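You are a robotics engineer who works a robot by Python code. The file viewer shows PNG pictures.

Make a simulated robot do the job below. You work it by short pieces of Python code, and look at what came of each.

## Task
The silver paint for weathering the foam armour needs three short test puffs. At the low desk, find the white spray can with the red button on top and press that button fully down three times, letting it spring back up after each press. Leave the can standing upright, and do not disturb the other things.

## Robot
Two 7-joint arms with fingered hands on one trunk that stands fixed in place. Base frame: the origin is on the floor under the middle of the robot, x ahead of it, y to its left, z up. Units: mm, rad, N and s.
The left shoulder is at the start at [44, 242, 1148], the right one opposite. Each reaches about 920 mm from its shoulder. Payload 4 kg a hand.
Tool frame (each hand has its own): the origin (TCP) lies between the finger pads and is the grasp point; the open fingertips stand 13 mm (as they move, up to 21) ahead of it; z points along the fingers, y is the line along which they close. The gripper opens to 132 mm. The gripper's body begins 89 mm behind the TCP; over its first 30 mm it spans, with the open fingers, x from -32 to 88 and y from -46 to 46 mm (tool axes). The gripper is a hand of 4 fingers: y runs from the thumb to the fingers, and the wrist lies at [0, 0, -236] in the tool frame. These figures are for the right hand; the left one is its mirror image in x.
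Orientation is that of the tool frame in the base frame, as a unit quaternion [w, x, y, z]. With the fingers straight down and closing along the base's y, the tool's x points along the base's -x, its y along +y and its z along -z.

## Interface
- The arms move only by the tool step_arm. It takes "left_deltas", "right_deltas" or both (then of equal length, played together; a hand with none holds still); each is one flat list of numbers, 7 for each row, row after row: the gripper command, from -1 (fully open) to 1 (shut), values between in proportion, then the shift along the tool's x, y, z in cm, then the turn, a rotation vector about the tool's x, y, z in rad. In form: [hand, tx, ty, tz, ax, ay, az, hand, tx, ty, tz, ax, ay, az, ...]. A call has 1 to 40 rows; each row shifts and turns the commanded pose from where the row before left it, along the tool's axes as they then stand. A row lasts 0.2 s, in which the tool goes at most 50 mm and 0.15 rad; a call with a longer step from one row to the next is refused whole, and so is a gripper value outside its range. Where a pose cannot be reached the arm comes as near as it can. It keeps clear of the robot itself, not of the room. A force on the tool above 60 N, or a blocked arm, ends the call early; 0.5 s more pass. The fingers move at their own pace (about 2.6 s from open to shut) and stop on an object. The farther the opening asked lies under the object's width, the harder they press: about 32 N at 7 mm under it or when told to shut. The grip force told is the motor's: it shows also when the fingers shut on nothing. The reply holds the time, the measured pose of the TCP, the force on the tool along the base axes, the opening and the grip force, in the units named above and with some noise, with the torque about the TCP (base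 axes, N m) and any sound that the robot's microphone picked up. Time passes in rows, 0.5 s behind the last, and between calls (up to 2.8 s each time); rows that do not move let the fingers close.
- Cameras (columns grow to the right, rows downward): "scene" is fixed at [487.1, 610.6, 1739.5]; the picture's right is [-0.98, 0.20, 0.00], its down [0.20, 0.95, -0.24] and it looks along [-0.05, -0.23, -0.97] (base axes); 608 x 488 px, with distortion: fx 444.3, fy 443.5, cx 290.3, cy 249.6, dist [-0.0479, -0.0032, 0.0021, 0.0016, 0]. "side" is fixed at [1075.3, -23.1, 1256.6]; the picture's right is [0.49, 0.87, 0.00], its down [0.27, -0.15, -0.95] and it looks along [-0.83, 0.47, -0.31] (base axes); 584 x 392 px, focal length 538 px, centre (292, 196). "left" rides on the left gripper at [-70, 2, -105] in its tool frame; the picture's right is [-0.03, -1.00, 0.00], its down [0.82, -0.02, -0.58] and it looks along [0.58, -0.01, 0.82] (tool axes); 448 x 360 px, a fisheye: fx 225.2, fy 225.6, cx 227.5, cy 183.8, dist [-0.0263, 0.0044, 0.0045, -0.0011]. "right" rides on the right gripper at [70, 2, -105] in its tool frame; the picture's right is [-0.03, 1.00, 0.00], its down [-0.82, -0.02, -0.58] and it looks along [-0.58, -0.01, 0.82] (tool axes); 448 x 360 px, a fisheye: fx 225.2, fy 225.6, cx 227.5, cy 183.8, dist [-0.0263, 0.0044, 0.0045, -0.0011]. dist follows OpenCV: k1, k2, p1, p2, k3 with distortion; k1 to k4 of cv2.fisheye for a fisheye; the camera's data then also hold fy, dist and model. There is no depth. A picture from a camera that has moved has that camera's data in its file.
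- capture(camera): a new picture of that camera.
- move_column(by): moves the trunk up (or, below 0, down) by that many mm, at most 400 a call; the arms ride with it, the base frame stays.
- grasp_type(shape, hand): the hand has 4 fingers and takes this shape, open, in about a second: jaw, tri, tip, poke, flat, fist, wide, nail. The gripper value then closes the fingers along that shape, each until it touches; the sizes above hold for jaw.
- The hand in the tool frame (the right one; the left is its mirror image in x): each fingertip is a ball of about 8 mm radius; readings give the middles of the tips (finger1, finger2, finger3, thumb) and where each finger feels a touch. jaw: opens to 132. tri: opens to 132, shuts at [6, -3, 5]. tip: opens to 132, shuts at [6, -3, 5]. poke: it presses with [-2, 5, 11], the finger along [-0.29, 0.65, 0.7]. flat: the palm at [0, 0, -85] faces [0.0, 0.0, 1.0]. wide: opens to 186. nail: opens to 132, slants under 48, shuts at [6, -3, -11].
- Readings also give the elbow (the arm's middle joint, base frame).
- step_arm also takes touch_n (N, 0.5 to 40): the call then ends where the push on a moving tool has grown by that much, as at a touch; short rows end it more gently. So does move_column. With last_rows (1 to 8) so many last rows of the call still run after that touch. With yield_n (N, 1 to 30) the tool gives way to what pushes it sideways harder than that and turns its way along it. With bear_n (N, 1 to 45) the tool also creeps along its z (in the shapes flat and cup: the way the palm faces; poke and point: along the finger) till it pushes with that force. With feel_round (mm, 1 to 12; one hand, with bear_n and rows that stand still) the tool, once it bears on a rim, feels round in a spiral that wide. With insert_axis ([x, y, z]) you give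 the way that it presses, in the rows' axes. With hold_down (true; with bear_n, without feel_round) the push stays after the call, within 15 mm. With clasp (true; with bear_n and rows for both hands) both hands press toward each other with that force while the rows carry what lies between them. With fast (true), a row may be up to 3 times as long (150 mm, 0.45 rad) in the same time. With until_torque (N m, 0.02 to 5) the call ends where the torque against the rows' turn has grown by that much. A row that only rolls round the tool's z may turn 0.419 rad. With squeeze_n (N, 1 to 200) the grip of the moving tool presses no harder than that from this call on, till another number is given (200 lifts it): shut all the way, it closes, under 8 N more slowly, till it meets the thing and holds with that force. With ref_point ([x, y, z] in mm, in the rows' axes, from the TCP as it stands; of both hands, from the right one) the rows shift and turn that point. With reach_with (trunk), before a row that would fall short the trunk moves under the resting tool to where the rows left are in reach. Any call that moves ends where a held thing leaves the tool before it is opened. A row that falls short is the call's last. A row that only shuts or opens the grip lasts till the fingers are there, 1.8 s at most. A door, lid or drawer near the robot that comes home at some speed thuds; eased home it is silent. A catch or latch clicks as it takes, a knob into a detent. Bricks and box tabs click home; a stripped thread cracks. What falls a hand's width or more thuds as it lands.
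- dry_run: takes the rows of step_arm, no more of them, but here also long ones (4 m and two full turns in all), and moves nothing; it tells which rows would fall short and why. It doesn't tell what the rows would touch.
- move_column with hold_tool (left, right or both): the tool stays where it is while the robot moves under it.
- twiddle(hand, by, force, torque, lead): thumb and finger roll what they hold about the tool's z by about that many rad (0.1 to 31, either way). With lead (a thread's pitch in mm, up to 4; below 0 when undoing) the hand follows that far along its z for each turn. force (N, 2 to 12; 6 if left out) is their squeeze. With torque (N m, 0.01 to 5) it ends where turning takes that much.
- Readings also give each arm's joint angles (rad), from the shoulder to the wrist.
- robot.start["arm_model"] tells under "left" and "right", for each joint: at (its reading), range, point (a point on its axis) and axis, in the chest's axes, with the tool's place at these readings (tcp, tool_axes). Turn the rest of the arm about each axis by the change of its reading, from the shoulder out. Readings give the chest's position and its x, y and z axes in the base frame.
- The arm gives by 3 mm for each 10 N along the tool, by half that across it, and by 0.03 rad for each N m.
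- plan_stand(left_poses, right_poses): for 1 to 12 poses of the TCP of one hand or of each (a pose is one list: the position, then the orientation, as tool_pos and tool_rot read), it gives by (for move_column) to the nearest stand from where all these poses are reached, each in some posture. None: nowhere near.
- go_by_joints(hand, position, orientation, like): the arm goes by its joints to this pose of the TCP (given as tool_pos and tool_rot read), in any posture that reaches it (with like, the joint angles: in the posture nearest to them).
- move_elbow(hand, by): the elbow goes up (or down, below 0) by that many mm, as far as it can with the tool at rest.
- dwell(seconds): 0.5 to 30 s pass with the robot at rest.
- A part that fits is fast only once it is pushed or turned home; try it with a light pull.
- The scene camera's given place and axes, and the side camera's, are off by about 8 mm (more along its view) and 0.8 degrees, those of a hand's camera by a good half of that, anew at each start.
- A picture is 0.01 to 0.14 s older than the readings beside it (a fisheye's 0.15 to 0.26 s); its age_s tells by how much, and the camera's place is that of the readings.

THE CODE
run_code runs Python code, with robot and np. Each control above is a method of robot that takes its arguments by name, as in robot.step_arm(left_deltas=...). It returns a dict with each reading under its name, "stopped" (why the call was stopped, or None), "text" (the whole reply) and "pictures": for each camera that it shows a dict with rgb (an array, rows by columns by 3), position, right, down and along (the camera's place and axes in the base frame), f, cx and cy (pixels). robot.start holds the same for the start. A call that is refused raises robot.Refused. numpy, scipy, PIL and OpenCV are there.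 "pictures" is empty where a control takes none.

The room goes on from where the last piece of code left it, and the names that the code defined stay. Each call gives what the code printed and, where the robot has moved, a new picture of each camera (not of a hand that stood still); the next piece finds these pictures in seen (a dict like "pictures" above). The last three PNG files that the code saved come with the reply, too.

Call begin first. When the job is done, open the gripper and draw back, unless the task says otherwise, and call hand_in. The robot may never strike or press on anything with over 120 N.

Request:
begin()

```text
The code runs in /workdir/runs/start0.
t: 0.0
left_tool_pos: [330.4, 410.1, 1013.5]
left_tool_rot: [-0.001, 0.0, 1.0, 0.0]
left_force: [0.6, 0.1, -0.2]
left_wrist_torque: [0.01, 0.0, 0.0]
left_gripper_width: 131.9
left_grip_force: 0.0
left_shape: jaw
left_fingertips: [[-18.2, 74.5, 5.7], [18.8, 74.6, 5.4], [18.0, -73.8, 5.7], [-17.9, -74.5, 5.1]]
left_joint angles: [0.616, 1.496, -0.134, 2.253, -1.368, 1.913, -0.829]
left_elbow: [83.9, 594.7, 1135.3]
right_tool_pos: [542.7, 34.7, 1000.0]
right_tool_rot: [0.0, -0.001, 1.0, -0.001]
right_force: [-0.2, -0.2, -0.4]
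right_wrist_torque: [0.02, 0.02, -0.02]
right_gripper_width: 132.1
right_grip_force: 0.1
right_shape: jaw
right_fingertips: [[18.1, 73.4, 4.8], [-18.2, 74.0, 5.3], [-18.4, -74.2, 4.8], [18.3, -74.6, 4.5]]
right_joint angles: [1.51, 0.035, -1.059, 1.307, 1.267, -2.007, -0.407]
right_elbow: [395.9, -225.8, 1104.5]
trunk travel left (down, up): [-375.0, 380.0]
chest position: [24.3, 0.6, 1147.4]
chest axes: [[0.9957, 0.0, -0.0921], [0.0, 1.0, -0.0001], [0.0921, 0.0001, 0.9957]]
at 0 s; pictures: scene, right, left, side
```

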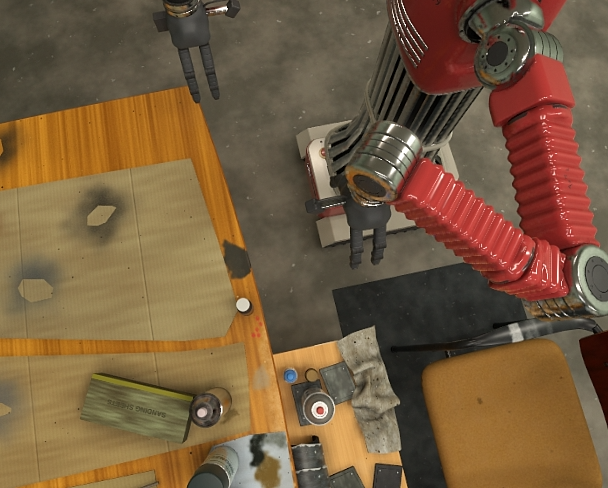

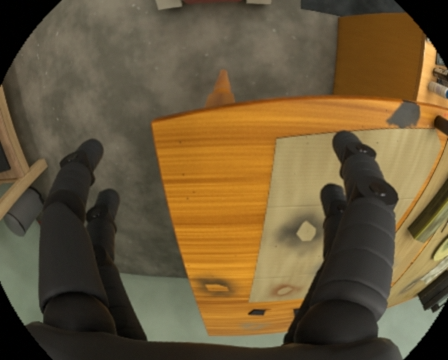

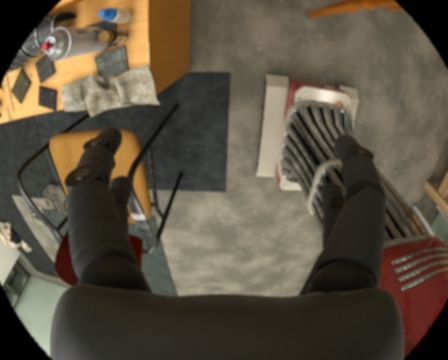

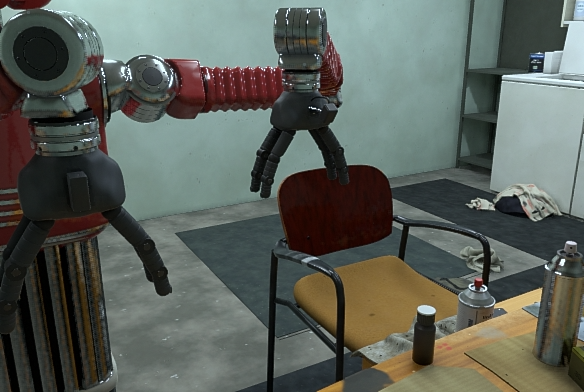

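```python
import cv2, json
from PIL import Image
P = robot.start['pictures']
for k,v in P.items():
    print(k, {kk:(vv if kk!='rgb' else vv.shape) for kk,vv in v.items()})
print(robot.start['arm_model']['left'])
def crop(pic, box, s, name):
    im = Image.fromarray(pic['rgb']).crop(box)
    im = im.resize((im.width*s, im.height*s), Image.BICUBIC)
    im.save(name)
crop(P['scene'], (240,320,420,488), 6, 'a.png')
crop(P['side'], (400,230,584,392), 6, 'b.png')
crop(P['left'], (0,0,200,140), 5, 'c.png')
```

```text
scene {'position': array([ 487.1,  610.6, 1739.5]), 'right': array([-0.9791,  0.2034,  0.    ]), 'down': array([ 0.1975,  0.9509, -0.2382]), 'along': array([-0.0484, -0.2332, -0.9712]), 'f': 444.3, 'cx': 290.3, 'cy': 249.6, 'fy': 443.5, 'dist': array([-0.0479, -0.0032,  0.0021,  0.0016,  0.    ]), 'model': 'radial', 'age_s': 0.034, 'rgb': (488, 608, 3)}
right {'position': array([ 473.7,   38. , 1104.5]), 'right': array([ 0.0244,  0.9997, -0.0014]), 'down': array([ 0.8159, -0.0192,  0.5779]), 'along': array([ 0.5777, -0.0153, -0.8161]), 'f': 225.2, 'cx': 227.5, 'cy': 183.8, 'fy': 225.6, 'dist': array([-0.0263,  0.0044,  0.0045, -0.0011]), 'model': 'fisheye', 'age_s': 0.176, 'rgb': (360, 448, 3)}
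left {'position': array([ 401.7,  411.7, 1118.9]), 'right': array([ 2.540e-02, -9.997e-01,  3.000e-04]), 'down': array([-0.8158, -0.0205,  0.5779]), 'along': array([-0.5777, -0.015 , -0.8161]), 'f': 225.2, 'cx': 227.5, 'cy': 183.8, 'fy': 225.6, 'dist': array([-0.0263,  0.0044,  0.0045, -0.0011]), 'model': 'fisheye', 'age_s': 0.188, 'rgb': (360, 448, 3)}
side {'position': array([1075.3,  -23.1, 1256.6]), 'right': array([0.4887, 0.8724, 0.    ]), 'down': array([ 0.2673, -0.1497, -0.9519]), 'along': array([-0.8305,  0.4652, -0.3063]), 'f': 538.5, 'cx': 292.0, 'cy': 196.0, 'age_s': 0.025, 'rgb': (392, 584, 3)}
{'at': [0.61575, 1.49557, -0.13439, 2.25339, -1.36816, 1.91358, -0.82833], 'range': [[-1.15192, 2.96706], [-0.40143, 2.56563], [-2.56563, 2.56563], [0.03491, 2.51327], [-2.86234, 2.86234], [-2.00713, 2.00713], [-3.00197, 3.00197]], 'point': [[18.9, 170.3, 1.4], [18.9, 242.3, 1.5], [23.5, 348.1, -5.0], [61.6, 594.6, -5.9], [148.8, 551.7, 43.3], [295.3, 410.4, 131.8], [300.3, 410.4, 77.0]], 'axis': [[0.0, -1.0, -0.0001], [0.8159, 0.0, 0.5783], [-0.0434, -0.9972, 0.0612], [0.4621, -0.0744, -0.8837], [-0.6599, 0.6369, -0.3986], [0.6734, 0.7367, 0.0623], [-0.0921, 0.0, 0.9957]], 'slides': [False, False, False, False, False, False, False], 'tcp': [317.0, 410.4, -103.6], 'tool_axes': [[-0.9957, 0.0001, -0.0921], [0.0001, 1.0, 0.0], [0.0921, 0.0, -0.9957]]}
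at 0 s; pictures: a.png, b.png, c.png
```

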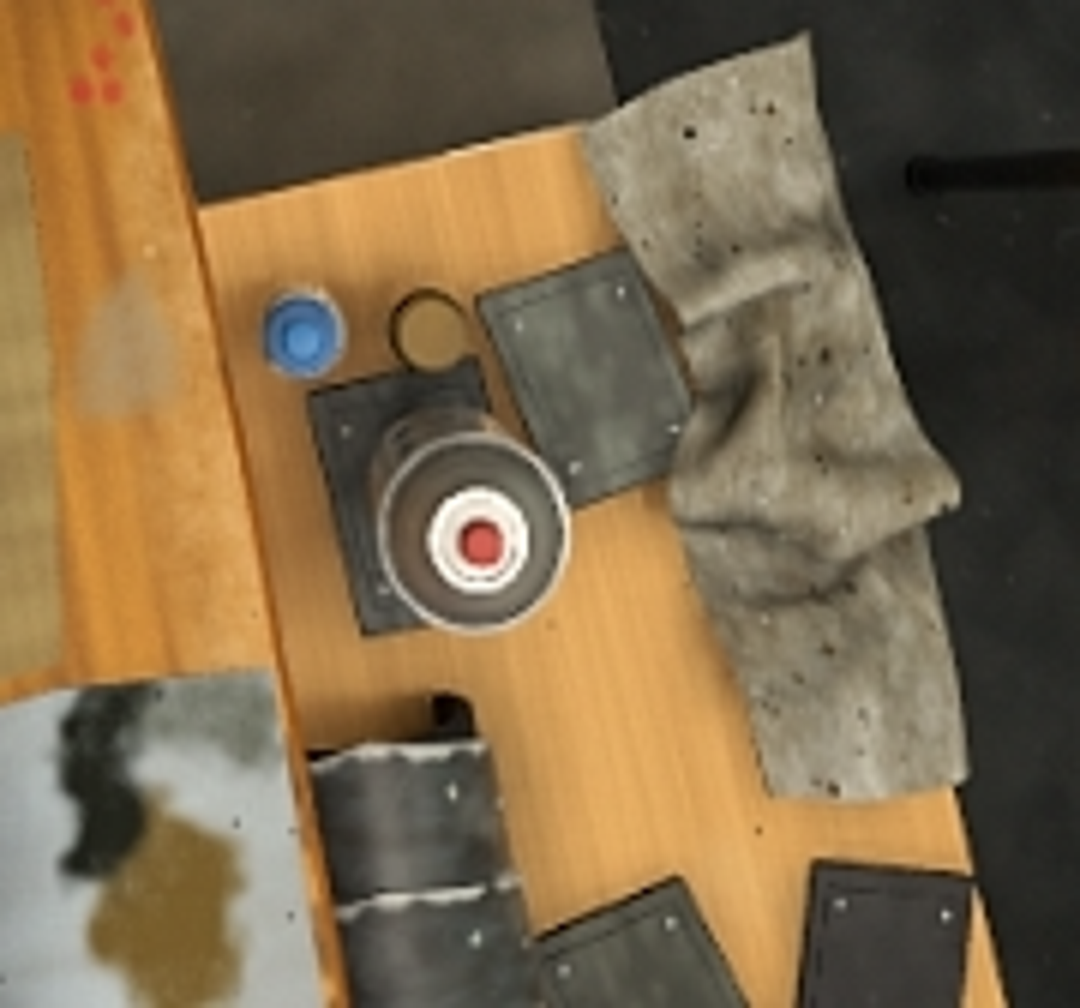

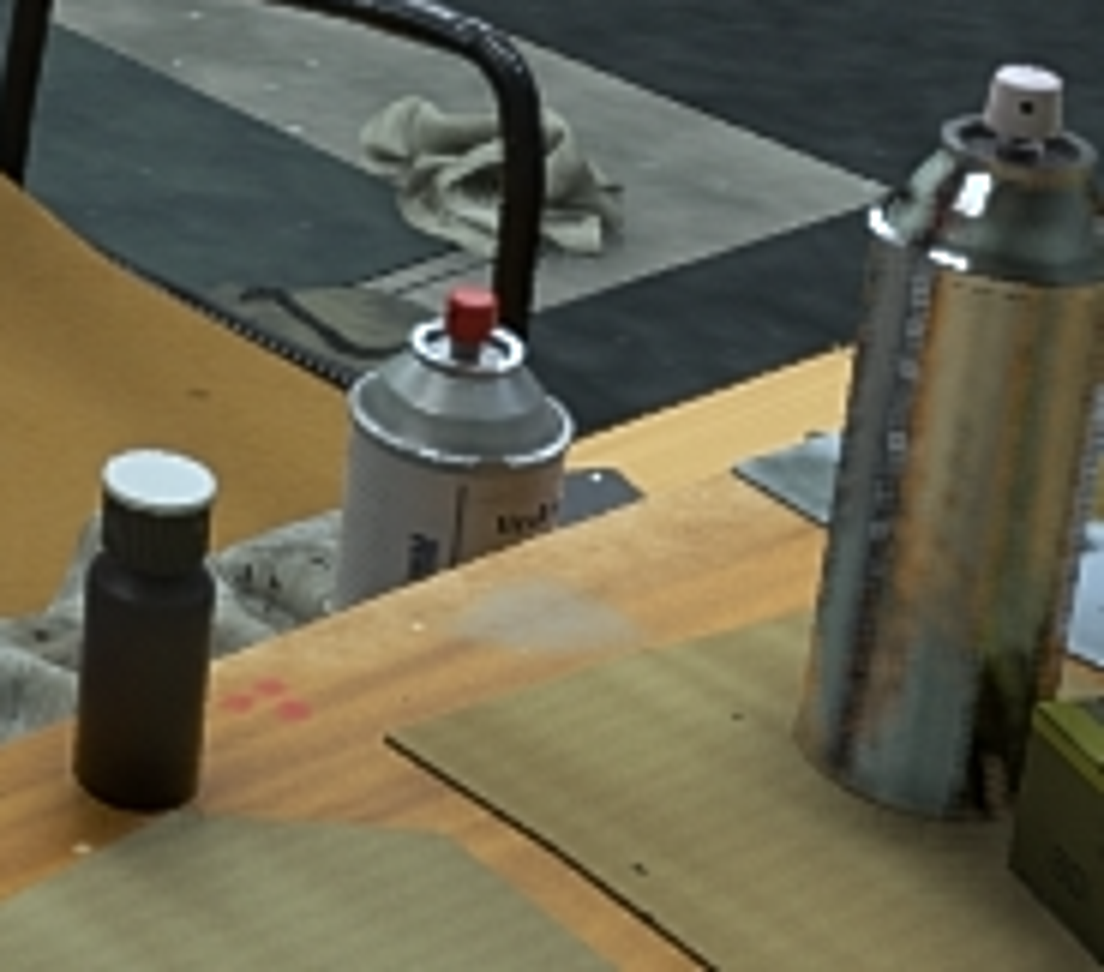

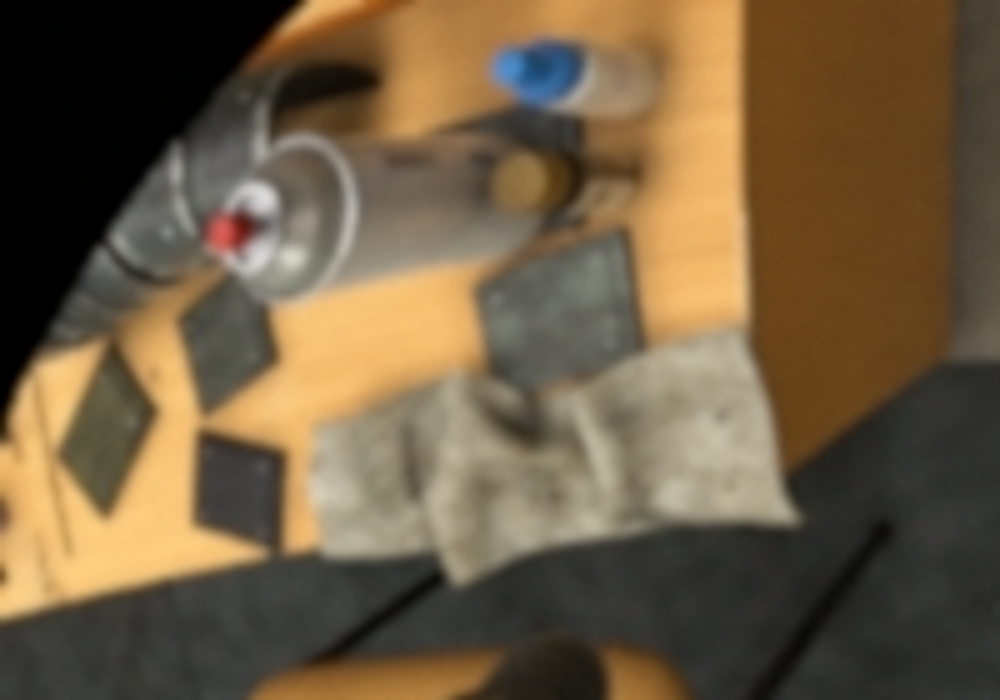

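```python
from scipy.spatial.transform import Rotation as Rot
def Kof(p): return np.array([[p['f'],0,p['cx']],[0,p.get('fy',p['f']),p['cy']],[0,0,1.]])
def ray(p,uv):
    uv=np.array(uv,float).reshape(1,1,2); m=p.get('model')
    if m=='fisheye': n=cv2.fisheye.undistortPoints(uv,Kof(p),np.array(p['dist'],float)).ravel()
    elif m=='radial': n=cv2.undistortPoints(uv,Kof(p),np.array(p['dist'],float)).ravel()
    else: n=np.array([(uv[0,0,0]-p['cx'])/p['f'],(uv[0,0,1]-p['cy'])/p['f']])
    d=n[0]*np.array(p['right'])+n[1]*np.array(p['down'])+np.array(p['along'])
    return np.array(p['position'],float), d/np.linalg.norm(d)
def proj(p,X):
    X=np.atleast_2d(np.array(X,float))-p['position']
    c=np.stack([X@p['right'],X@p['down'],X@p['along']],1); m=p.get('model')
    if m=='fisheye':
        r=np.hypot(c[:,0],c[:,1]); th=np.arctan2(r,c[:,2]); k=p['dist']
        td=th*(1+k[0]*th**2+k[1]*th**4+k[2]*th**6+k[3]*th**8)
        return np.stack([p['f']*td*c[:,0]/r+p['cx'],p['fy']*td*c[:,1]/r+p['cy']],1)
    d=np.array(p['dist'],float) if m=='radial' else np.zeros(5)
    return cv2.projectPoints(c.reshape(-1,1,3),np.zeros(3),np.zeros(3),Kof(p),d)[0].reshape(-1,2)
def tri(rs):
    A=np.zeros((3,3));b=np.zeros(3)
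    for o,d in rs:
        M=np.eye(3)-np.outer(d,d);A+=M;b+=M@o
    X=np.linalg.solve(A,b)
    return X,[round(float(np.linalg.norm(np.cross(X-o,d))),1) for o,d in rs]
def onz(p,uv,z):
    o,d=ray(p,uv); return o+d*(z-o[2])/d[2]
sc=lambda u,v:(240+u/6-.5,320+v/6-.5)
sd=lambda u,v:(400+u/6-.5,230+v/6-.5)
lf=lambda u,v:(u/5-.5,v/5-.5)
print('button',tri([ray(P['scene'],sc(481,545)),ray(P['side'],sd(472,297)),ray(P['left'],lf(220,233))]))
print('blue tip',tri([ray(P['scene'],sc(301,340)),ray(P['left'],lf(505,66))]))
print('gold cap',tri([ray(P['scene'],sc(432,335)),ray(P['left'],lf(522,182))]))
print('plate corner',tri([ray(P['scene'],sc(476,297)),ray(P['left'],lf(625,230))]))
print('plate corner',tri([ray(P['scene'],sc(815,862)),ray(P['left'],lf(285,455))]))
print('white cap',tri([ray(P['scene'],(243,304)),ray(P['side'],sd(160,478))]))
print('other can',tri([ray(P['scene'],(203,411)),ray(P['side'],sd(1027,75))]))
print('red dot',tri([ray(P['scene'],sc(111,90)),ray(P['side'],sd(268,687))]))
```

```text
button (array([451.27403445, 723.03878218, 800.78744507]), [0.9, 1.5, 1.0])
blue tip (array([495.85958674, 648.90149063, 711.88472447]), [0.8, 0.8])
gold cap (array([447.63562282, 657.86397844, 686.13417354]), [0.1, 0.1])
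plate corner (array([422.29735611, 650.75763299, 600.9871311 ]), [1.0, 1.0])
plate corner (array([339.47948576, 893.11435958, 594.88452455]), [1.2, 1.2])
white cap (array([559.00829698, 489.80573331, 856.93656787]), [1.6, 1.6])
other can (array([649.4448301 , 666.90605851, 959.7760574 ]), [2.0, 2.0])
red dot (array([545.84390614, 548.7664309 , 771.59472932]), [1.2, 1.2])
at 0 s; pictures: none, as the robot has not moved
```

```python
r=robot.grasp_type(shape='poke',hand='left')
print(r['text'])
print(r.keys())
s=robot.capture(camera='side')
crop(s['pictures']['side'],(220,0,400,220),5,'a.png')
```

```text
t: 1.6
left_tool_pos: [330.3, 410.1, 1013.2]
left_tool_rot: [-0.001, 0.0, 1.0, 0.0]
left_force: [-0.1, -0.3, 0.8]
left_wrist_torque: [-0.01, 0.0, -0.01]
left_gripper_width: 0.0
left_grip_force: 0.1
left_shape: poke
left_fingertips: [[-17.7, 9.9, -30.0], [18.4, 8.1, -31.3], [17.3, -9.1, -29.3], [-0.6, 2.7, 5.6]]
left_joint angles: [0.616, 1.494, -0.134, 2.253, -1.368, 1.915, -0.829]
left_elbow: [86.9, 593.6, 1135.4]
right_tool_pos: [541.8, 34.6, 999.2]
right_tool_rot: [-0.001, -0.001, 1.0, -0.001]
right_force: [0.2, -0.9, 0.0]
right_wrist_torque: [-0.03, 0.0, -0.01]
right_gripper_width: 132.1
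right_grip_force: 0.0
right_shape: jaw
right_fingertips: [[18.1, 73.4, 4.8], [-18.2, 74.0, 5.3], [-18.4, -74.2, 4.8], [18.3, -74.6, 4.5]]
right_joint angles: [1.51, 0.035, -1.059, 1.307, 1.267, -2.007, -0.407]
right_elbow: [393.8, -228.2, 1107.9]
trunk travel left (down, up): [-375.0, 380.0]
chest position: [24.3, 0.6, 1147.4]
chest axes: [[0.9957, 0.0, -0.0921], [0.0, 1.0, -0.0001], [0.0921, 0.0001, 0.9957]]
dict_keys(['stopped', 'text', 't', 'left_tool_pos', 'left_tool_rot', 'left_force', 'left_wrist_torque', 'left_gripper_width', 'left_grip_force', 'left_shape', 'left_fingertips', 'left_joint angles', 'left_elbow', 'right_tool_pos', 'right_tool_rot', 'right_force', 'right_wrist_torque', 'right_gripper_width', 'right_grip_force', 'right_shape', 'right_fingertips', 'right_joint angles', 'right_elbow', 'trunk travel left (down, up)', 'chest position', 'chest axes', 'pictures'])
at 2 s; pictures: scene, left, side, a.png
```

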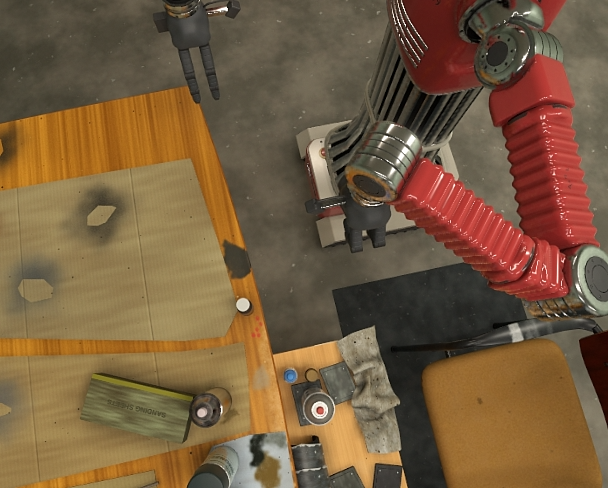

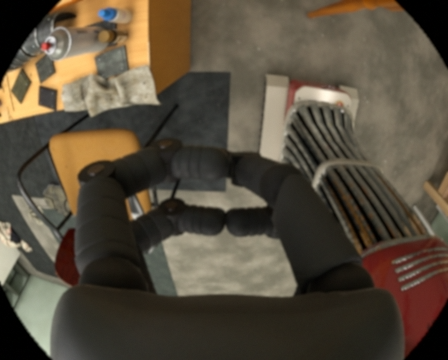

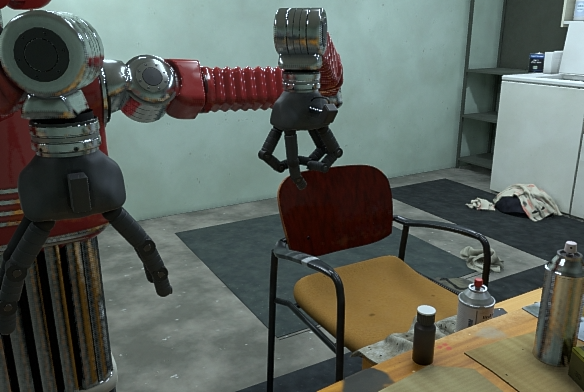

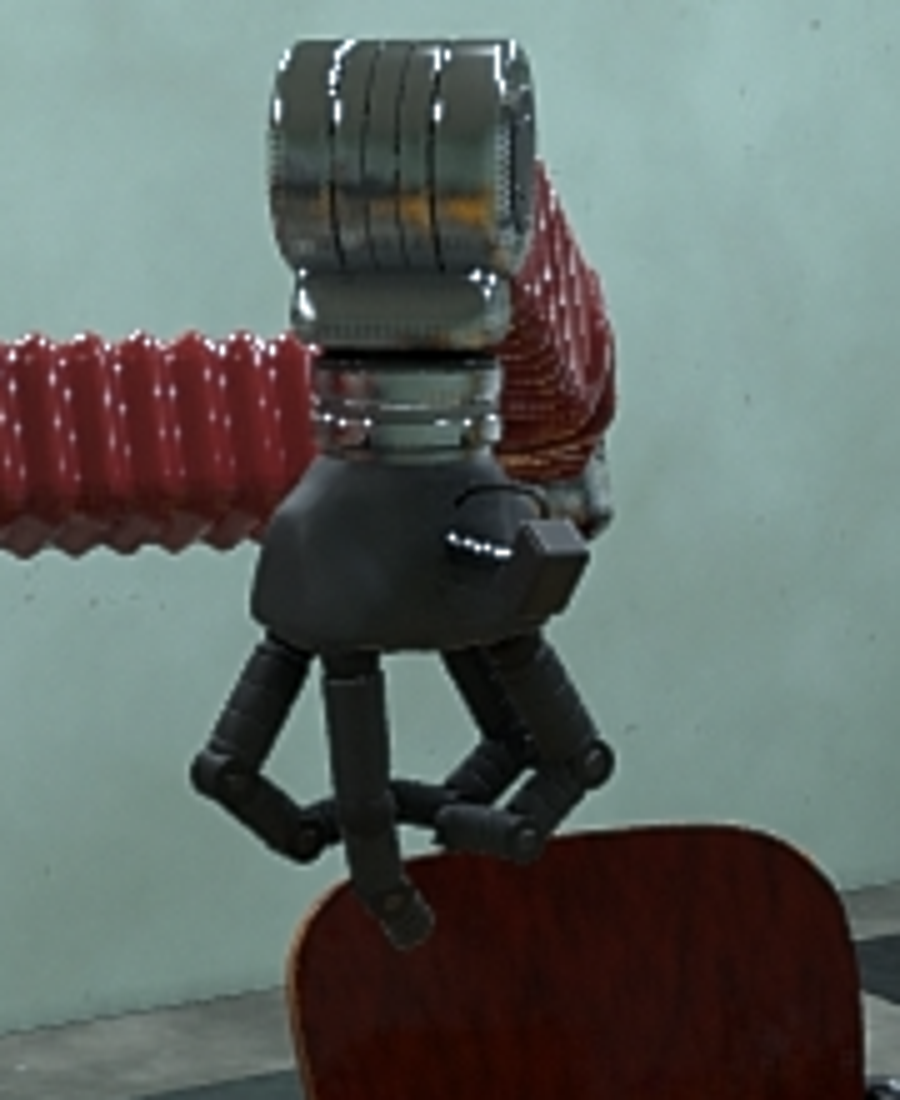

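```python
def Rq(q): return Rot.from_quat([q[1],q[2],q[3],q[0]])
def qR(R): x,y,z,w=R.as_quat(); return [w,x,y,z]
last=r
def rows_to(p0,R0,p1,R1,g=-1,step=25,astep=0.1):
    p0=np.array(p0,float);p1=np.array(p1,float)
    rv=(R0.inv()*R1).as_rotvec()
    n=int(max(1,np.ceil(np.linalg.norm(p1-p0)/step),np.ceil(np.linalg.norm(rv)/astep)))
    out=[];R=R0
    for i in range(n):
        d=R.inv().apply((p1-p0)/n)/10
        out+= [g,*d,*(rv/n)]
        R=R*Rot.from_rotvec(rv/n)
    return [float(x) for x in out]
Rdown=Rq([0,0,1,0])
def yaw(a): return Rot.from_euler('z',a,degrees=True)*Rdown
p0=last['left_tool_pos'];R0=Rq(last['left_tool_rot'])
for a in (0,-45,45,90,-90):
    rows=rows_to(p0,R0,[451,723,930],yaw(a),step=50,astep=.15)+rows_to([451,723,930],yaw(a),[451,723,800],yaw(a),step=50)
    print(a,robot.dry_run(left_deltas=rows)['text'])
print(robot.plan_stand(left_poses=[[451,723,800,0,0,1,0],[451,723,930,0,0,1,0]])['text'])
for uv,z in (((215,470),900),((222,455),780),((205,487),950)): print(onz(P['scene'],uv,z))
crop(seen['scene'],(150,370,330,488),6,'a.png')
```

```text
0 every row is in reach
left fingertips at the last pose, as now bent (base frame): [[470.0, 733.0, 832.0], [434.0, 731.0, 833.0], [434.0, 714.0, 831.0], [453.0, 725.0, 797.0]]
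-45 every row is in reach
left fingertips at the last pose, as now bent (base frame): [[472.0, 718.0, 832.0], [445.0, 742.0, 833.0], [433.0, 730.0, 831.0], [454.0, 724.0, 797.0]]
45 every row is in reach
left fingertips at the last pose, as now bent (base frame): [[458.0, 743.0, 832.0], [434.0, 716.0, 833.0], [446.0, 704.0, 831.0], [452.0, 725.0, 797.0]]
90 every row is in reach
left fingertips at the last pose, as now bent (base frame): [[442.0, 741.0, 833.0], [444.0, 705.0, 834.0], [461.0, 705.0, 832.0], [450.0, 724.0, 798.0]]
-90 left hand would fall short: row 10, 11 (row 10: joint 7 at its end (1 is at the shoulder); short by 30.0 mm and 0.14 rad; another posture of the arm reaches the last pose; with reach_with the robot looks for a place from which the rows are in reach)
left fingertips at the last pose, as now bent (base frame): [[462.0, 705.0, 832.0], [460.0, 741.0, 833.0], [443.0, 741.0, 831.0], [454.0, 722.0, 797.0]]
by: -100.0
[655.84674582 771.92409248 900.        ]
[661.17138425 769.81796027 780.        ]
[666.49233159 784.90181786 950.        ]
at 2 s; pictures: scene, side, a.png
```

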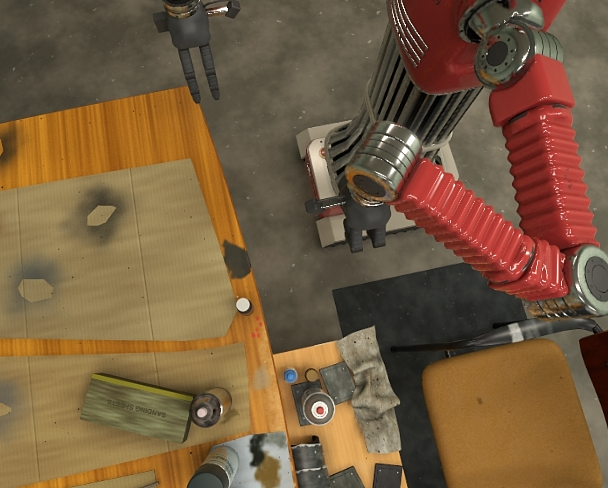

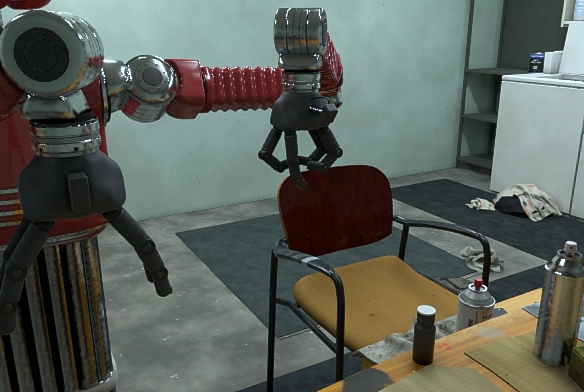

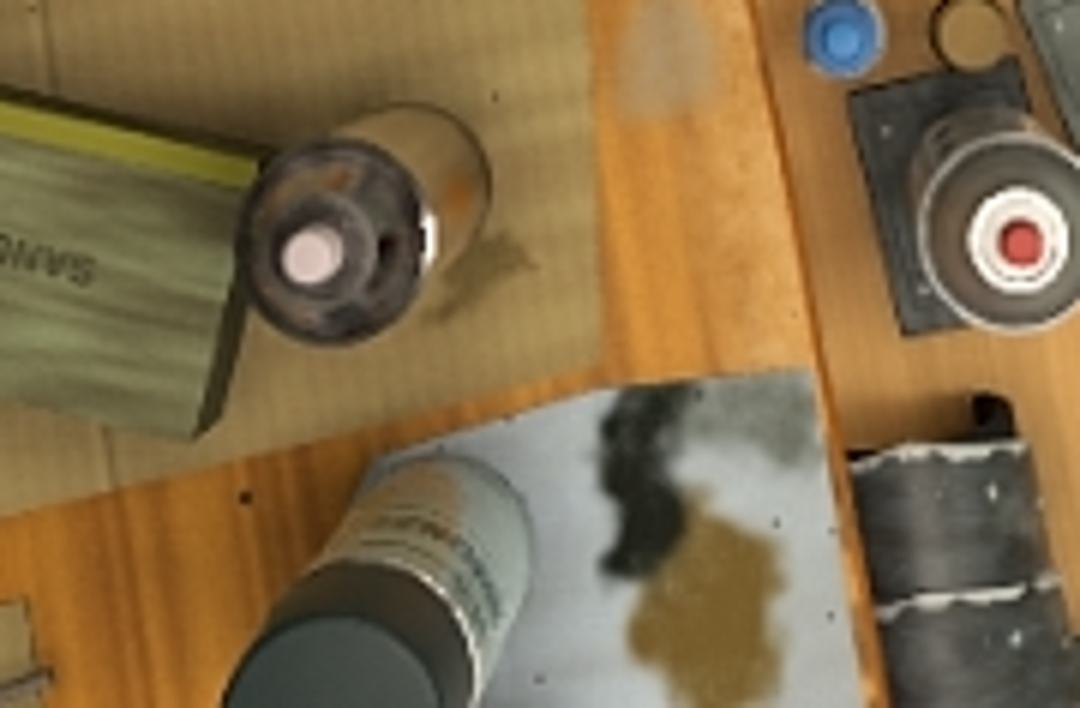

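```python
last=robot.grasp_type(shape='jaw',hand='left')
views=[]
def brief(r):
    print('t',r['t'],'stop',r['stopped'],'pos',r['left_tool_pos'],'rot',r['left_tool_rot'],'F',r['left_force'],'T',r['left_wrist_torque'],'tips',r['left_fingertips'][-1])
def go(p,R,step=25,astep=.1,still=2,**kw):
    global last
    rows=rows_to(last['left_tool_pos'],Rq(last['left_tool_rot']),p,R,step=step,astep=astep)+[-1,0,0,0,0,0,0]*still
    last=robot.step_arm(left_deltas=rows,**kw); brief(last); return last
def snap():
    c=robot.capture(camera='left'); views.append((c['pictures']['left'],np.array(c['left_tool_pos']),Rq(c['left_tool_rot']))); return c
go([451,723,1000],yaw(0))
go([451,723,930],yaw(0))
print(last['text'])
c=snap()
print(proj(c['pictures']['left'],[451,723,801]))
crop(c['pictures']['left'],(100,0,360,220),4,'a.png')
```

```text
t 6.6 stop None pos [451.1, 721.5, 1002.1] rot [-0.001, 0.0, 1.0, 0.0] F [0.4, -0.4, -0.7] T [-0.02, -0.02, 0.0] tips [-18.6, -74.6, 5.7]
t 7.6 stop None pos [450.6, 722.3, 930.9] rot [0.002, 0.0, 1.0, -0.001] F [0.6, 0.5, 0.8] T [0.02, -0.02, -0.01] tips [-18.6, -74.6, 5.7]
t: 7.6
left_tool_pos: [450.6, 722.3, 930.9]
left_tool_rot: [0.002, 0.0, 1.0, -0.001]
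left_force: [0.6, 0.5, 0.8]
left_mean force: [0.38, 0.08, -0.78]
left_wrist_torque: [0.02, -0.02, -0.01]
left_gripper_width: 131.8
left_grip_force: 0.0
left_shape: jaw
left_fingertips: [[-18.0, 74.6, 4.1], [18.0, 74.1, 5.0], [18.0, -74.5, 5.5], [-18.6, -74.6, 5.7]]
left_joint angles: [1.143, 1.262, -0.682, 0.972, -1.92, 1.794, -1.967]
left_elbow: [162.0, 574.7, 1106.4]
right_tool_pos: [543.6, 34.8, 1000.6]
right_tool_rot: [-0.001, -0.001, 1.0, -0.001]
right_force: [-0.8, 0.2, 0.2]
right_mean force: [-0.4, 0.03, 0.0]
right_wrist_torque: [0.0, -0.01, 0.02]
right_gripper_width: 132.1
right_grip_force: 0.1
right_shape: jaw
right_fingertips: [[18.1, 73.4, 4.8], [-18.2, 74.0, 5.3], [-18.4, -74.2, 4.8], [18.3, -74.6, 4.5]]
right_joint angles: [1.51, 0.037, -1.059, 1.307, 1.267, -2.009, -0.407]
right_elbow: [395.0, -231.9, 1107.2]
left joints allow a turn about the tool's z of: [1.047, -5.061]
trunk travel left (down, up): [-375.0, 380.0]
chest position: [24.8, 0.6, 1147.1]
chest axes: [[0.9957, 0.0, -0.0927], [0.0, 1.0, 0.0001], [0.0927, -0.0001, 0.9957]]
Traceback (most recent call last):
  File "code5", line 15, in <module>
    c=snap()
  File "code5", line 11, in snap
    c=robot.capture(camera='left'); views.append((c['pictures']['left'],np.array(c['left_tool_pos']),Rq(c['left_tool_rot']))); return c
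                                                                                 ~^^^^^^^^^^^^^^^^^
KeyError: 'left_tool_pos'
at 8 s; pictures: scene, left, side
```

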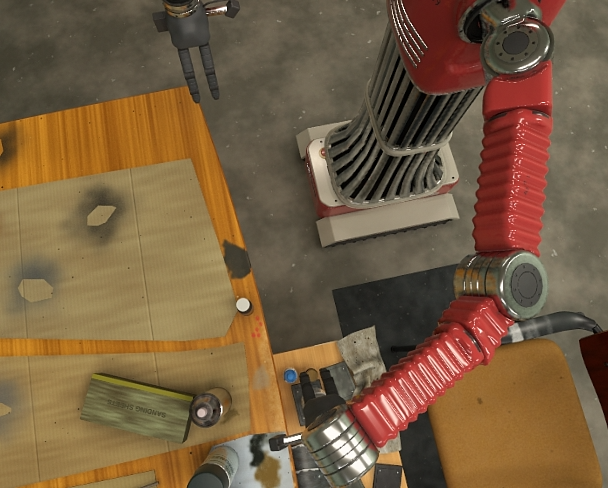

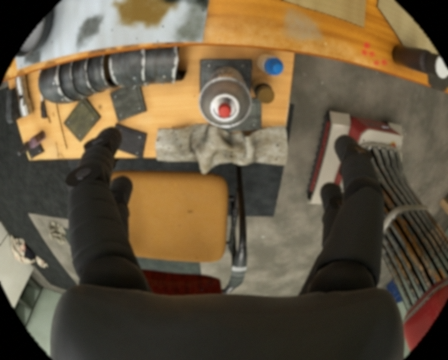

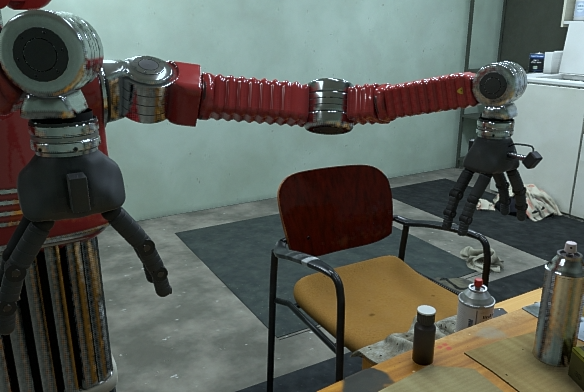

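```python
def snap():
    c=robot.capture(camera='left'); views.append((c['pictures']['left'],np.array(last['left_tool_pos']),Rq(last['left_tool_rot']))); return c
snap()
go([451,723,850],yaw(0),still=3); snap()
go([451,723,850],yaw(50),still=3); snap()
go([451,723,850],yaw(100),still=3); snap()
go([451,723,850],yaw(150),still=3); snap()
ims=[]
for p,t,R in views:
    u,v=proj(p,[451,723,801])[0]; print(u,v)
    im=Image.fromarray(p['rgb']).crop((int(u)-40,int(v)-55,int(u)+40,int(v)+35)).resize((400,450),Image.BICUBIC); ims.append(np.array(im))
ims.append(ims[0]*0)
Image.fromarray(np.vstack([np.hstack(ims[:3]),np.hstack(ims[3:6])])).save('a.png')
```

```text
t 9.1 stop None pos [452.1, 725.9, 849.4] rot [0.002, 0.0, 1.0, -0.001] F [-0.3, -0.8, 0.5] T [0.03, -0.03, 0.02] tips [-18.6, -74.6, 5.7]
t 11.6 stop None pos [450.3, 722.3, 851.0] rot [-0.002, -0.424, 0.906, 0.002] F [-0.4, 0.5, -0.4] T [0.04, 0.01, 0.03] tips [-18.6, -74.6, 5.7]
t 14.1 stop None pos [451.8, 722.7, 850.8] rot [-0.002, 0.766, -0.643, -0.002] F [-0.1, -0.1, 0.0] T [-0.03, 0.01, -0.01] tips [-18.6, -74.6, 5.7]
t 16.6 stop None pos [450.1, 724.6, 848.7] rot [0.002, 0.965, -0.261, 0.001] F [0.0, -0.2, -0.3] T [0.0, 0.0, -0.01] tips [-18.6, -74.6, 5.7]
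227.77364545190292 111.78259362821956
233.1187960726759 142.05318783550388
228.83185236305937 138.8155838373325
224.22721100656818 140.6897851137751
226.41995952462446 141.83284713086675
at 17 s; pictures: scene, left, side, a.png
```

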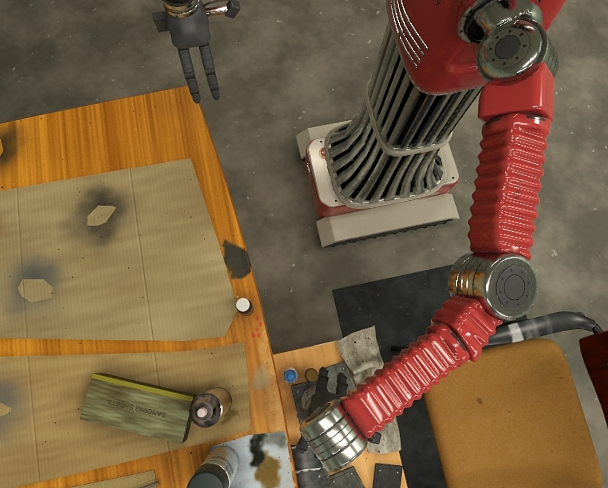

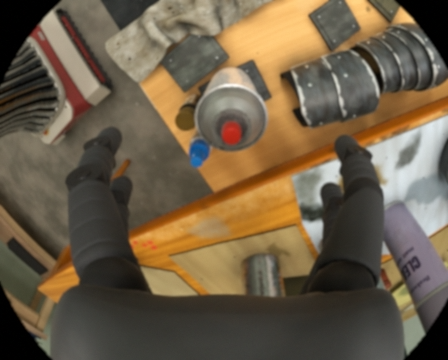

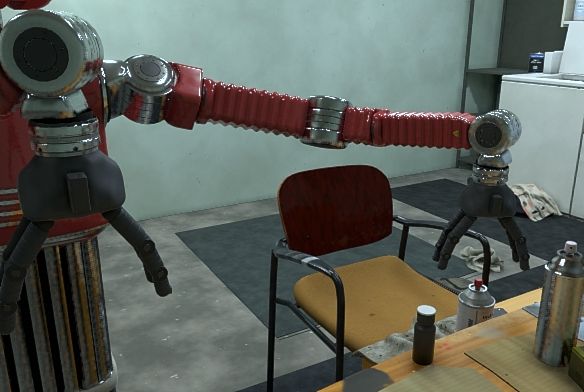

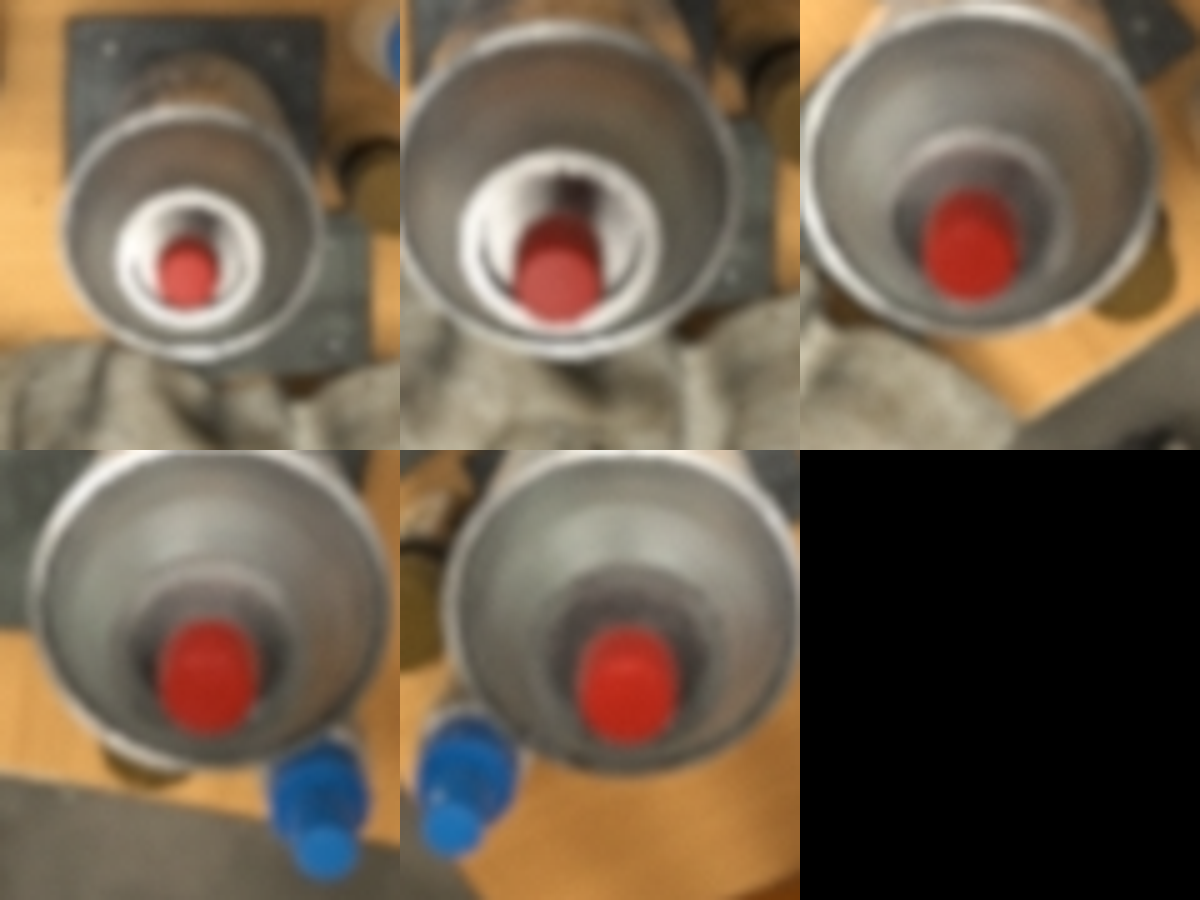

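```python
from scipy.optimize import least_squares
from scipy import ndimage as ndi
def redext(p,guess,w=30,S=8):
    u,v=proj(p,guess)[0];u0,v0=int(u)-w,int(v)-w
    im=p['rgb'][v0:v0+2*w,u0:u0+2*w].astype(np.float32)
    im=cv2.resize(im,None,fx=S,fy=S,interpolation=cv2.INTER_CUBIC)
    red=im[...,0]-im[...,1]
    red=ndi.gaussian_filter(red,3)
    sat=(im[...,0]-im[...,1])/(im[...,0]+10)
    core=(sat>0.5)
    lab,n=ndi.label(core); k=np.argmax(ndi.sum(core,lab,range(1,n+1)))+1
    lev=np.percentile(red[lab==k],70)
    m=(red>0.5*lev)&ndi.binary_dilation(lab==k,iterations=S*3)
    lab2,n=ndi.label(m); k=np.argmax(ndi.sum(m,lab2,range(1,n+1)))+1; m=lab2==k
    ys,xs=np.nonzero(m)
    f=lambda a,o:(a+.5)/S-.5+o
    return np.array([f(xs.min(),u0),f(xs.max(),u0),f(ys.min(),v0),f(ys.max(),v0)]),m
obs=[redext(p,[451,723,801])[0] for p,_,_ in views]
print(np.round(obs,1))
def adj(p,x):
    q=dict(p); C=np.stack([p['right'],p['down'],p['along']],1)
    C2=C@Rot.from_rotvec(x[3:6]).as_matrix()
    q['position']=p['position']+C@x[:3]; q['right'],q['down'],q['along']=C2.T
    return q
ang=np.linspace(0,2*np.pi,48,endpoint=False)
def cyl(X,r,h): 
    c=np.stack([r*np.cos(ang),r*np.sin(ang),0*ang],1)
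    return np.vstack([X+c,X+c-[0,0,h]])
def res(x):
    out=[]
    for (p,_,_),o in zip(views,obs):
        uv=proj(adj(p,x[5:]),cyl(x[:3],x[3],x[4]))
        e=np.array([uv[:,0].min(),uv[:,0].max(),uv[:,1].min(),uv[:,1].max()])
        out+=list((e-o)/np.array([.7,.7,1.5,.7]))
    out+=list(x[5:8]/2.7)+list(x[8:11]/0.005)+[(x[2]-801)/5,(x[4]-11)/3]
    return out
s=least_squares(res,[451,723,801,7,11,0,0,0,0,0,0])
print(np.round(s.x,3)); print(np.round(s.fun,1)); print(np.sqrt(np.diag(np.linalg.inv(s.jac.T@s.jac))).round(3))
```

```text
[[218.1 230.1 103.8 117.2]
 [215.3 232.8 130.7 151.4]
 [212.3 230.8 121.4 142.9]
 [215.7 234.7 118.9 141.2]
 [221.6 240.6 121.6 144.1]]
[ 4.49613e+02  7.28726e+02  8.02419e+02  6.76000e+00  1.05530e+01
  1.57100e+00  4.31000e-01  1.73000e-01 -3.00000e-03 -7.00000e-03
 -6.00000e-03]
[-2.3 -1.3 -0.1  1.3  1.1  1.9 -0.8 -0.5  1.   0.8 -0.7 -1.2 -2.  -2.8
  0.4  0.   1.7  0.9  1.   1.   0.6  0.2  0.1 -0.6 -1.4 -1.2  0.3 -0.1]
[0.279 0.232 3.419 0.219 1.685 0.762 1.708 2.446 0.004 0.004 0.005]
at 17 s; pictures: none, as the robot has not moved
```

```python
B=s.x[:3].copy()
for a in (190,130,70,10,-30):
    go([B[0],B[1],838],yaw(a),still=4); snap()
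obs=[redext(p,B)[0] for p,_,_ in views]
s=least_squares(res,s.x)
print(np.round(s.x,3)); print(np.round(s.fun,1)); print(np.sqrt(np.diag(np.linalg.inv(s.jac.T@s.jac))).round(3))
for i in range(4):
    d=robot.dwell(seconds=0.5); brief(d)
crop(views[-1][0],(170,90,290,200),7,'a.png')
```

```text
t 19.1 stop None pos [449.7, 727.2, 838.5] rot [0.002, 0.996, 0.088, 0.002] F [-0.9, -0.4, 0.1] T [-0.01, 0.01, 0.01] tips [-18.6, -74.6, 5.7]
t 22.2 stop None pos [451.4, 730.1, 839.4] rot [0.0, 0.908, -0.419, -0.002] F [-0.2, -0.3, 0.4] T [0.06, 0.01, 0.0] tips [-18.6, -74.6, 5.7]
t 25.3 stop None pos [448.4, 727.8, 838.6] rot [0.0, -0.571, 0.821, 0.001] F [-0.3, -0.2, 0.0] T [0.0, -0.02, -0.02] tips [-18.6, -74.6, 5.7]
t 28.7 stop None pos [451.0, 729.4, 835.8] rot [0.001, -0.089, 0.996, -0.001] F [-0.1, 0.4, 0.2] T [0.02, 0.02, -0.01] tips [-18.6, -74.6, 5.7]
t 31.2 stop None pos [446.8, 727.6, 839.8] rot [0.0, 0.261, 0.965, 0.002] F [-1.1, -0.3, 0.2] T [0.03, 0.02, 0.01] tips [-18.6, -74.6, 5.7]
[ 4.48495e+02  7.28429e+02  7.98537e+02  7.01100e+00  1.05250e+01
  2.65000e-01 -2.45000e-01 -2.03400e+00 -5.00000e-03 -3.00000e-03
 -5.00000e-03]
[-1.6 -0.4  0.4  2.4  2.7  3.5 -0.5 -0.3  1.1  0.9 -0.4 -0.9 -3.  -3.6
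  0.  -1.   1.1  0.4 -0.2 -1.7 -0.4 -0.5  0.  -0.7  1.6  0.9  0.6  0.3
  2.2  2.   0.7  1.  -1.4 -1.4  0.4  2.1 -2.5 -2.  -1.1 -0.6  0.1 -0.1
 -0.8 -0.9 -0.5 -0.9 -0.5 -0.2]
[0.165 0.143 3.118 0.171 1.194 0.685 1.683 2.342 0.004 0.004 0.005]
t 31.7 stop None pos [446.8, 727.5, 839.8] rot [0.0, 0.261, 0.965, 0.002] F [0.0, -0.9, 0.7] T [-0.01, -0.02, -0.02] tips [-18.6, -74.6, 5.7]
t 32.2 stop None pos [446.9, 727.5, 839.8] rot [0.0, 0.261, 0.965, 0.002] F [-0.5, 0.4, -0.4] T [-0.02, 0.02, 0.02] tips [-18.6, -74.6, 5.7]
t 32.7 stop None pos [446.9, 727.5, 839.8] rot [0.0, 0.261, 0.965, 0.002] F [0.0, -0.1, -0.3] T [-0.01, 0.01, 0.0] tips [-18.6, -74.6, 5.7]
t 33.2 stop None pos [446.9, 727.5, 839.8] rot [0.0, 0.261, 0.965, 0.002] F [-0.5, 0.0, -1.1] T [0.0, 0.02, -0.06] tips [-18.6, -74.6, 5.7]
at 33 s; pictures: scene, left, side, a.png
```

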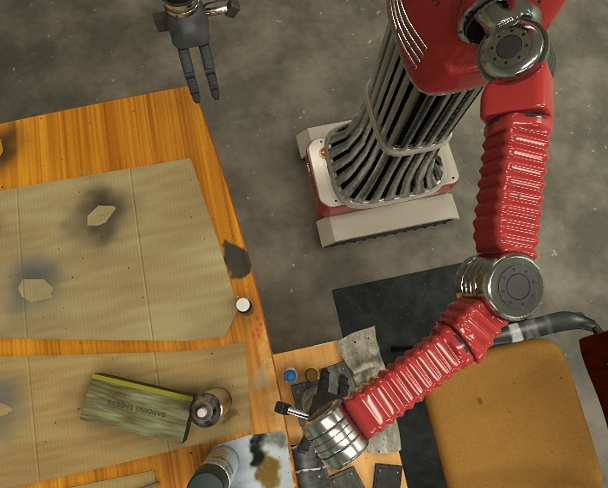

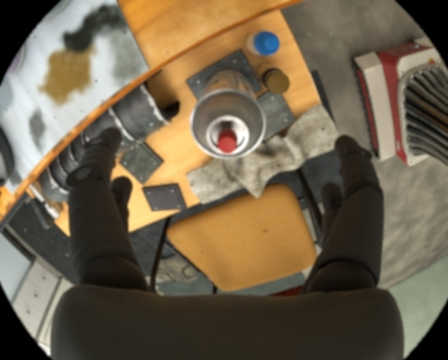

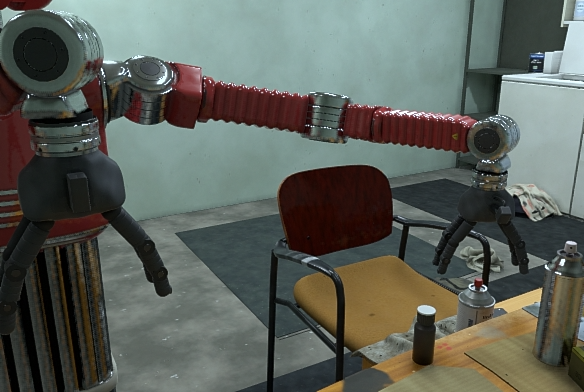

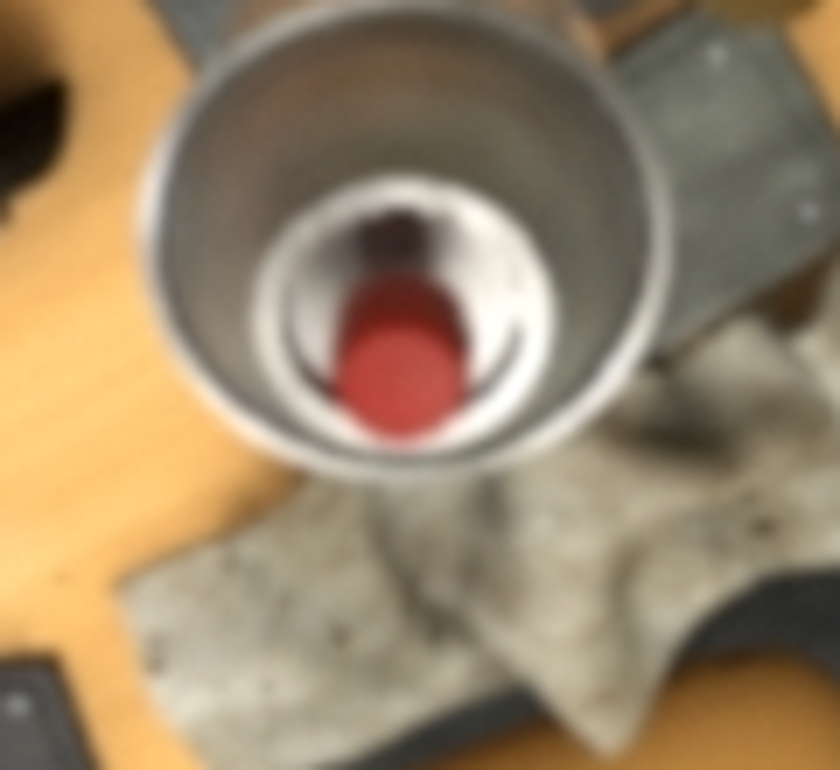

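```python
B=np.array([448.8,728.5,800.5]); cal=s.x[5:].copy()
go([B[0],B[1],865],yaw(60),still=1)
last=robot.grasp_type(shape='poke',hand='left'); brief(last); print(last['left_fingertips'])
def tipw(r): return np.array(r['left_tool_pos'])+Rq(r['left_tool_rot']).apply(r['left_fingertips'][-1])
def shift(d,n=1,still=3,**kw):
    global last
    dl=Rq(last['left_tool_rot']).inv().apply(np.array(d,float))/10/n
    rows=[-1,*map(float,dl),0,0,0]*n+[-1,0,0,0,0,0,0]*still
    last=robot.step_arm(left_deltas=rows,**kw); brief(last); print('  tip',tipw(last).round(1),'meanF',last.get('left_mean force')); return last
print(tipw(last))
shift(B+[0,0,8+15]-tipw(last),n=4)
def look(name='a.png'):
    a=robot.capture(camera='side')['pictures']['side']; b=robot.capture(camera='left')['pictures']['left']
    A=Image.fromarray(a['rgb']).crop((448,240,508,320)).resize((600,800),Image.BICUBIC)
    Bm=Image.fromarray(b['rgb']).crop((178,100,278,200)).resize((800,800),Image.BICUBIC)
    Image.fromarray(np.hstack([np.array(A),np.array(Bm)])).save(name); return a,b
a,b=look()
```

```text
t 36.9 stop None pos [450.3, 729.0, 865.0] rot [-0.004, -0.499, 0.866, 0.002] F [0.2, 0.3, 0.4] T [0.0, 0.02, -0.04] tips [-18.6, -74.6, 5.7]
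t 38.5 stop None pos [450.2, 729.1, 864.9] rot [-0.003, -0.498, 0.867, 0.002] F [0.6, 0.1, 0.3] T [0.02, -0.03, 0.01] tips [-0.7, 2.9, 4.2]
[[-17.5, 10.5, -29.9], [18.4, 8.3, -30.6], [17.8, -8.6, -30.1], [-0.7, 2.9, 4.2]]
[448.01751155 731.16780573 860.71658948]
t 40.1 stop None pos [450.7, 727.5, 828.1] rot [-0.003, -0.498, 0.867, 0.002] F [0.4, 0.3, -0.3] T [-0.02, -0.01, 0.01] tips [0.3, -0.6, 6.0]
  tip [451.  726.9 822.1] meanF [0.21, 0.04, -0.25]
at 40 s; pictures: scene, left, side, a.png
```

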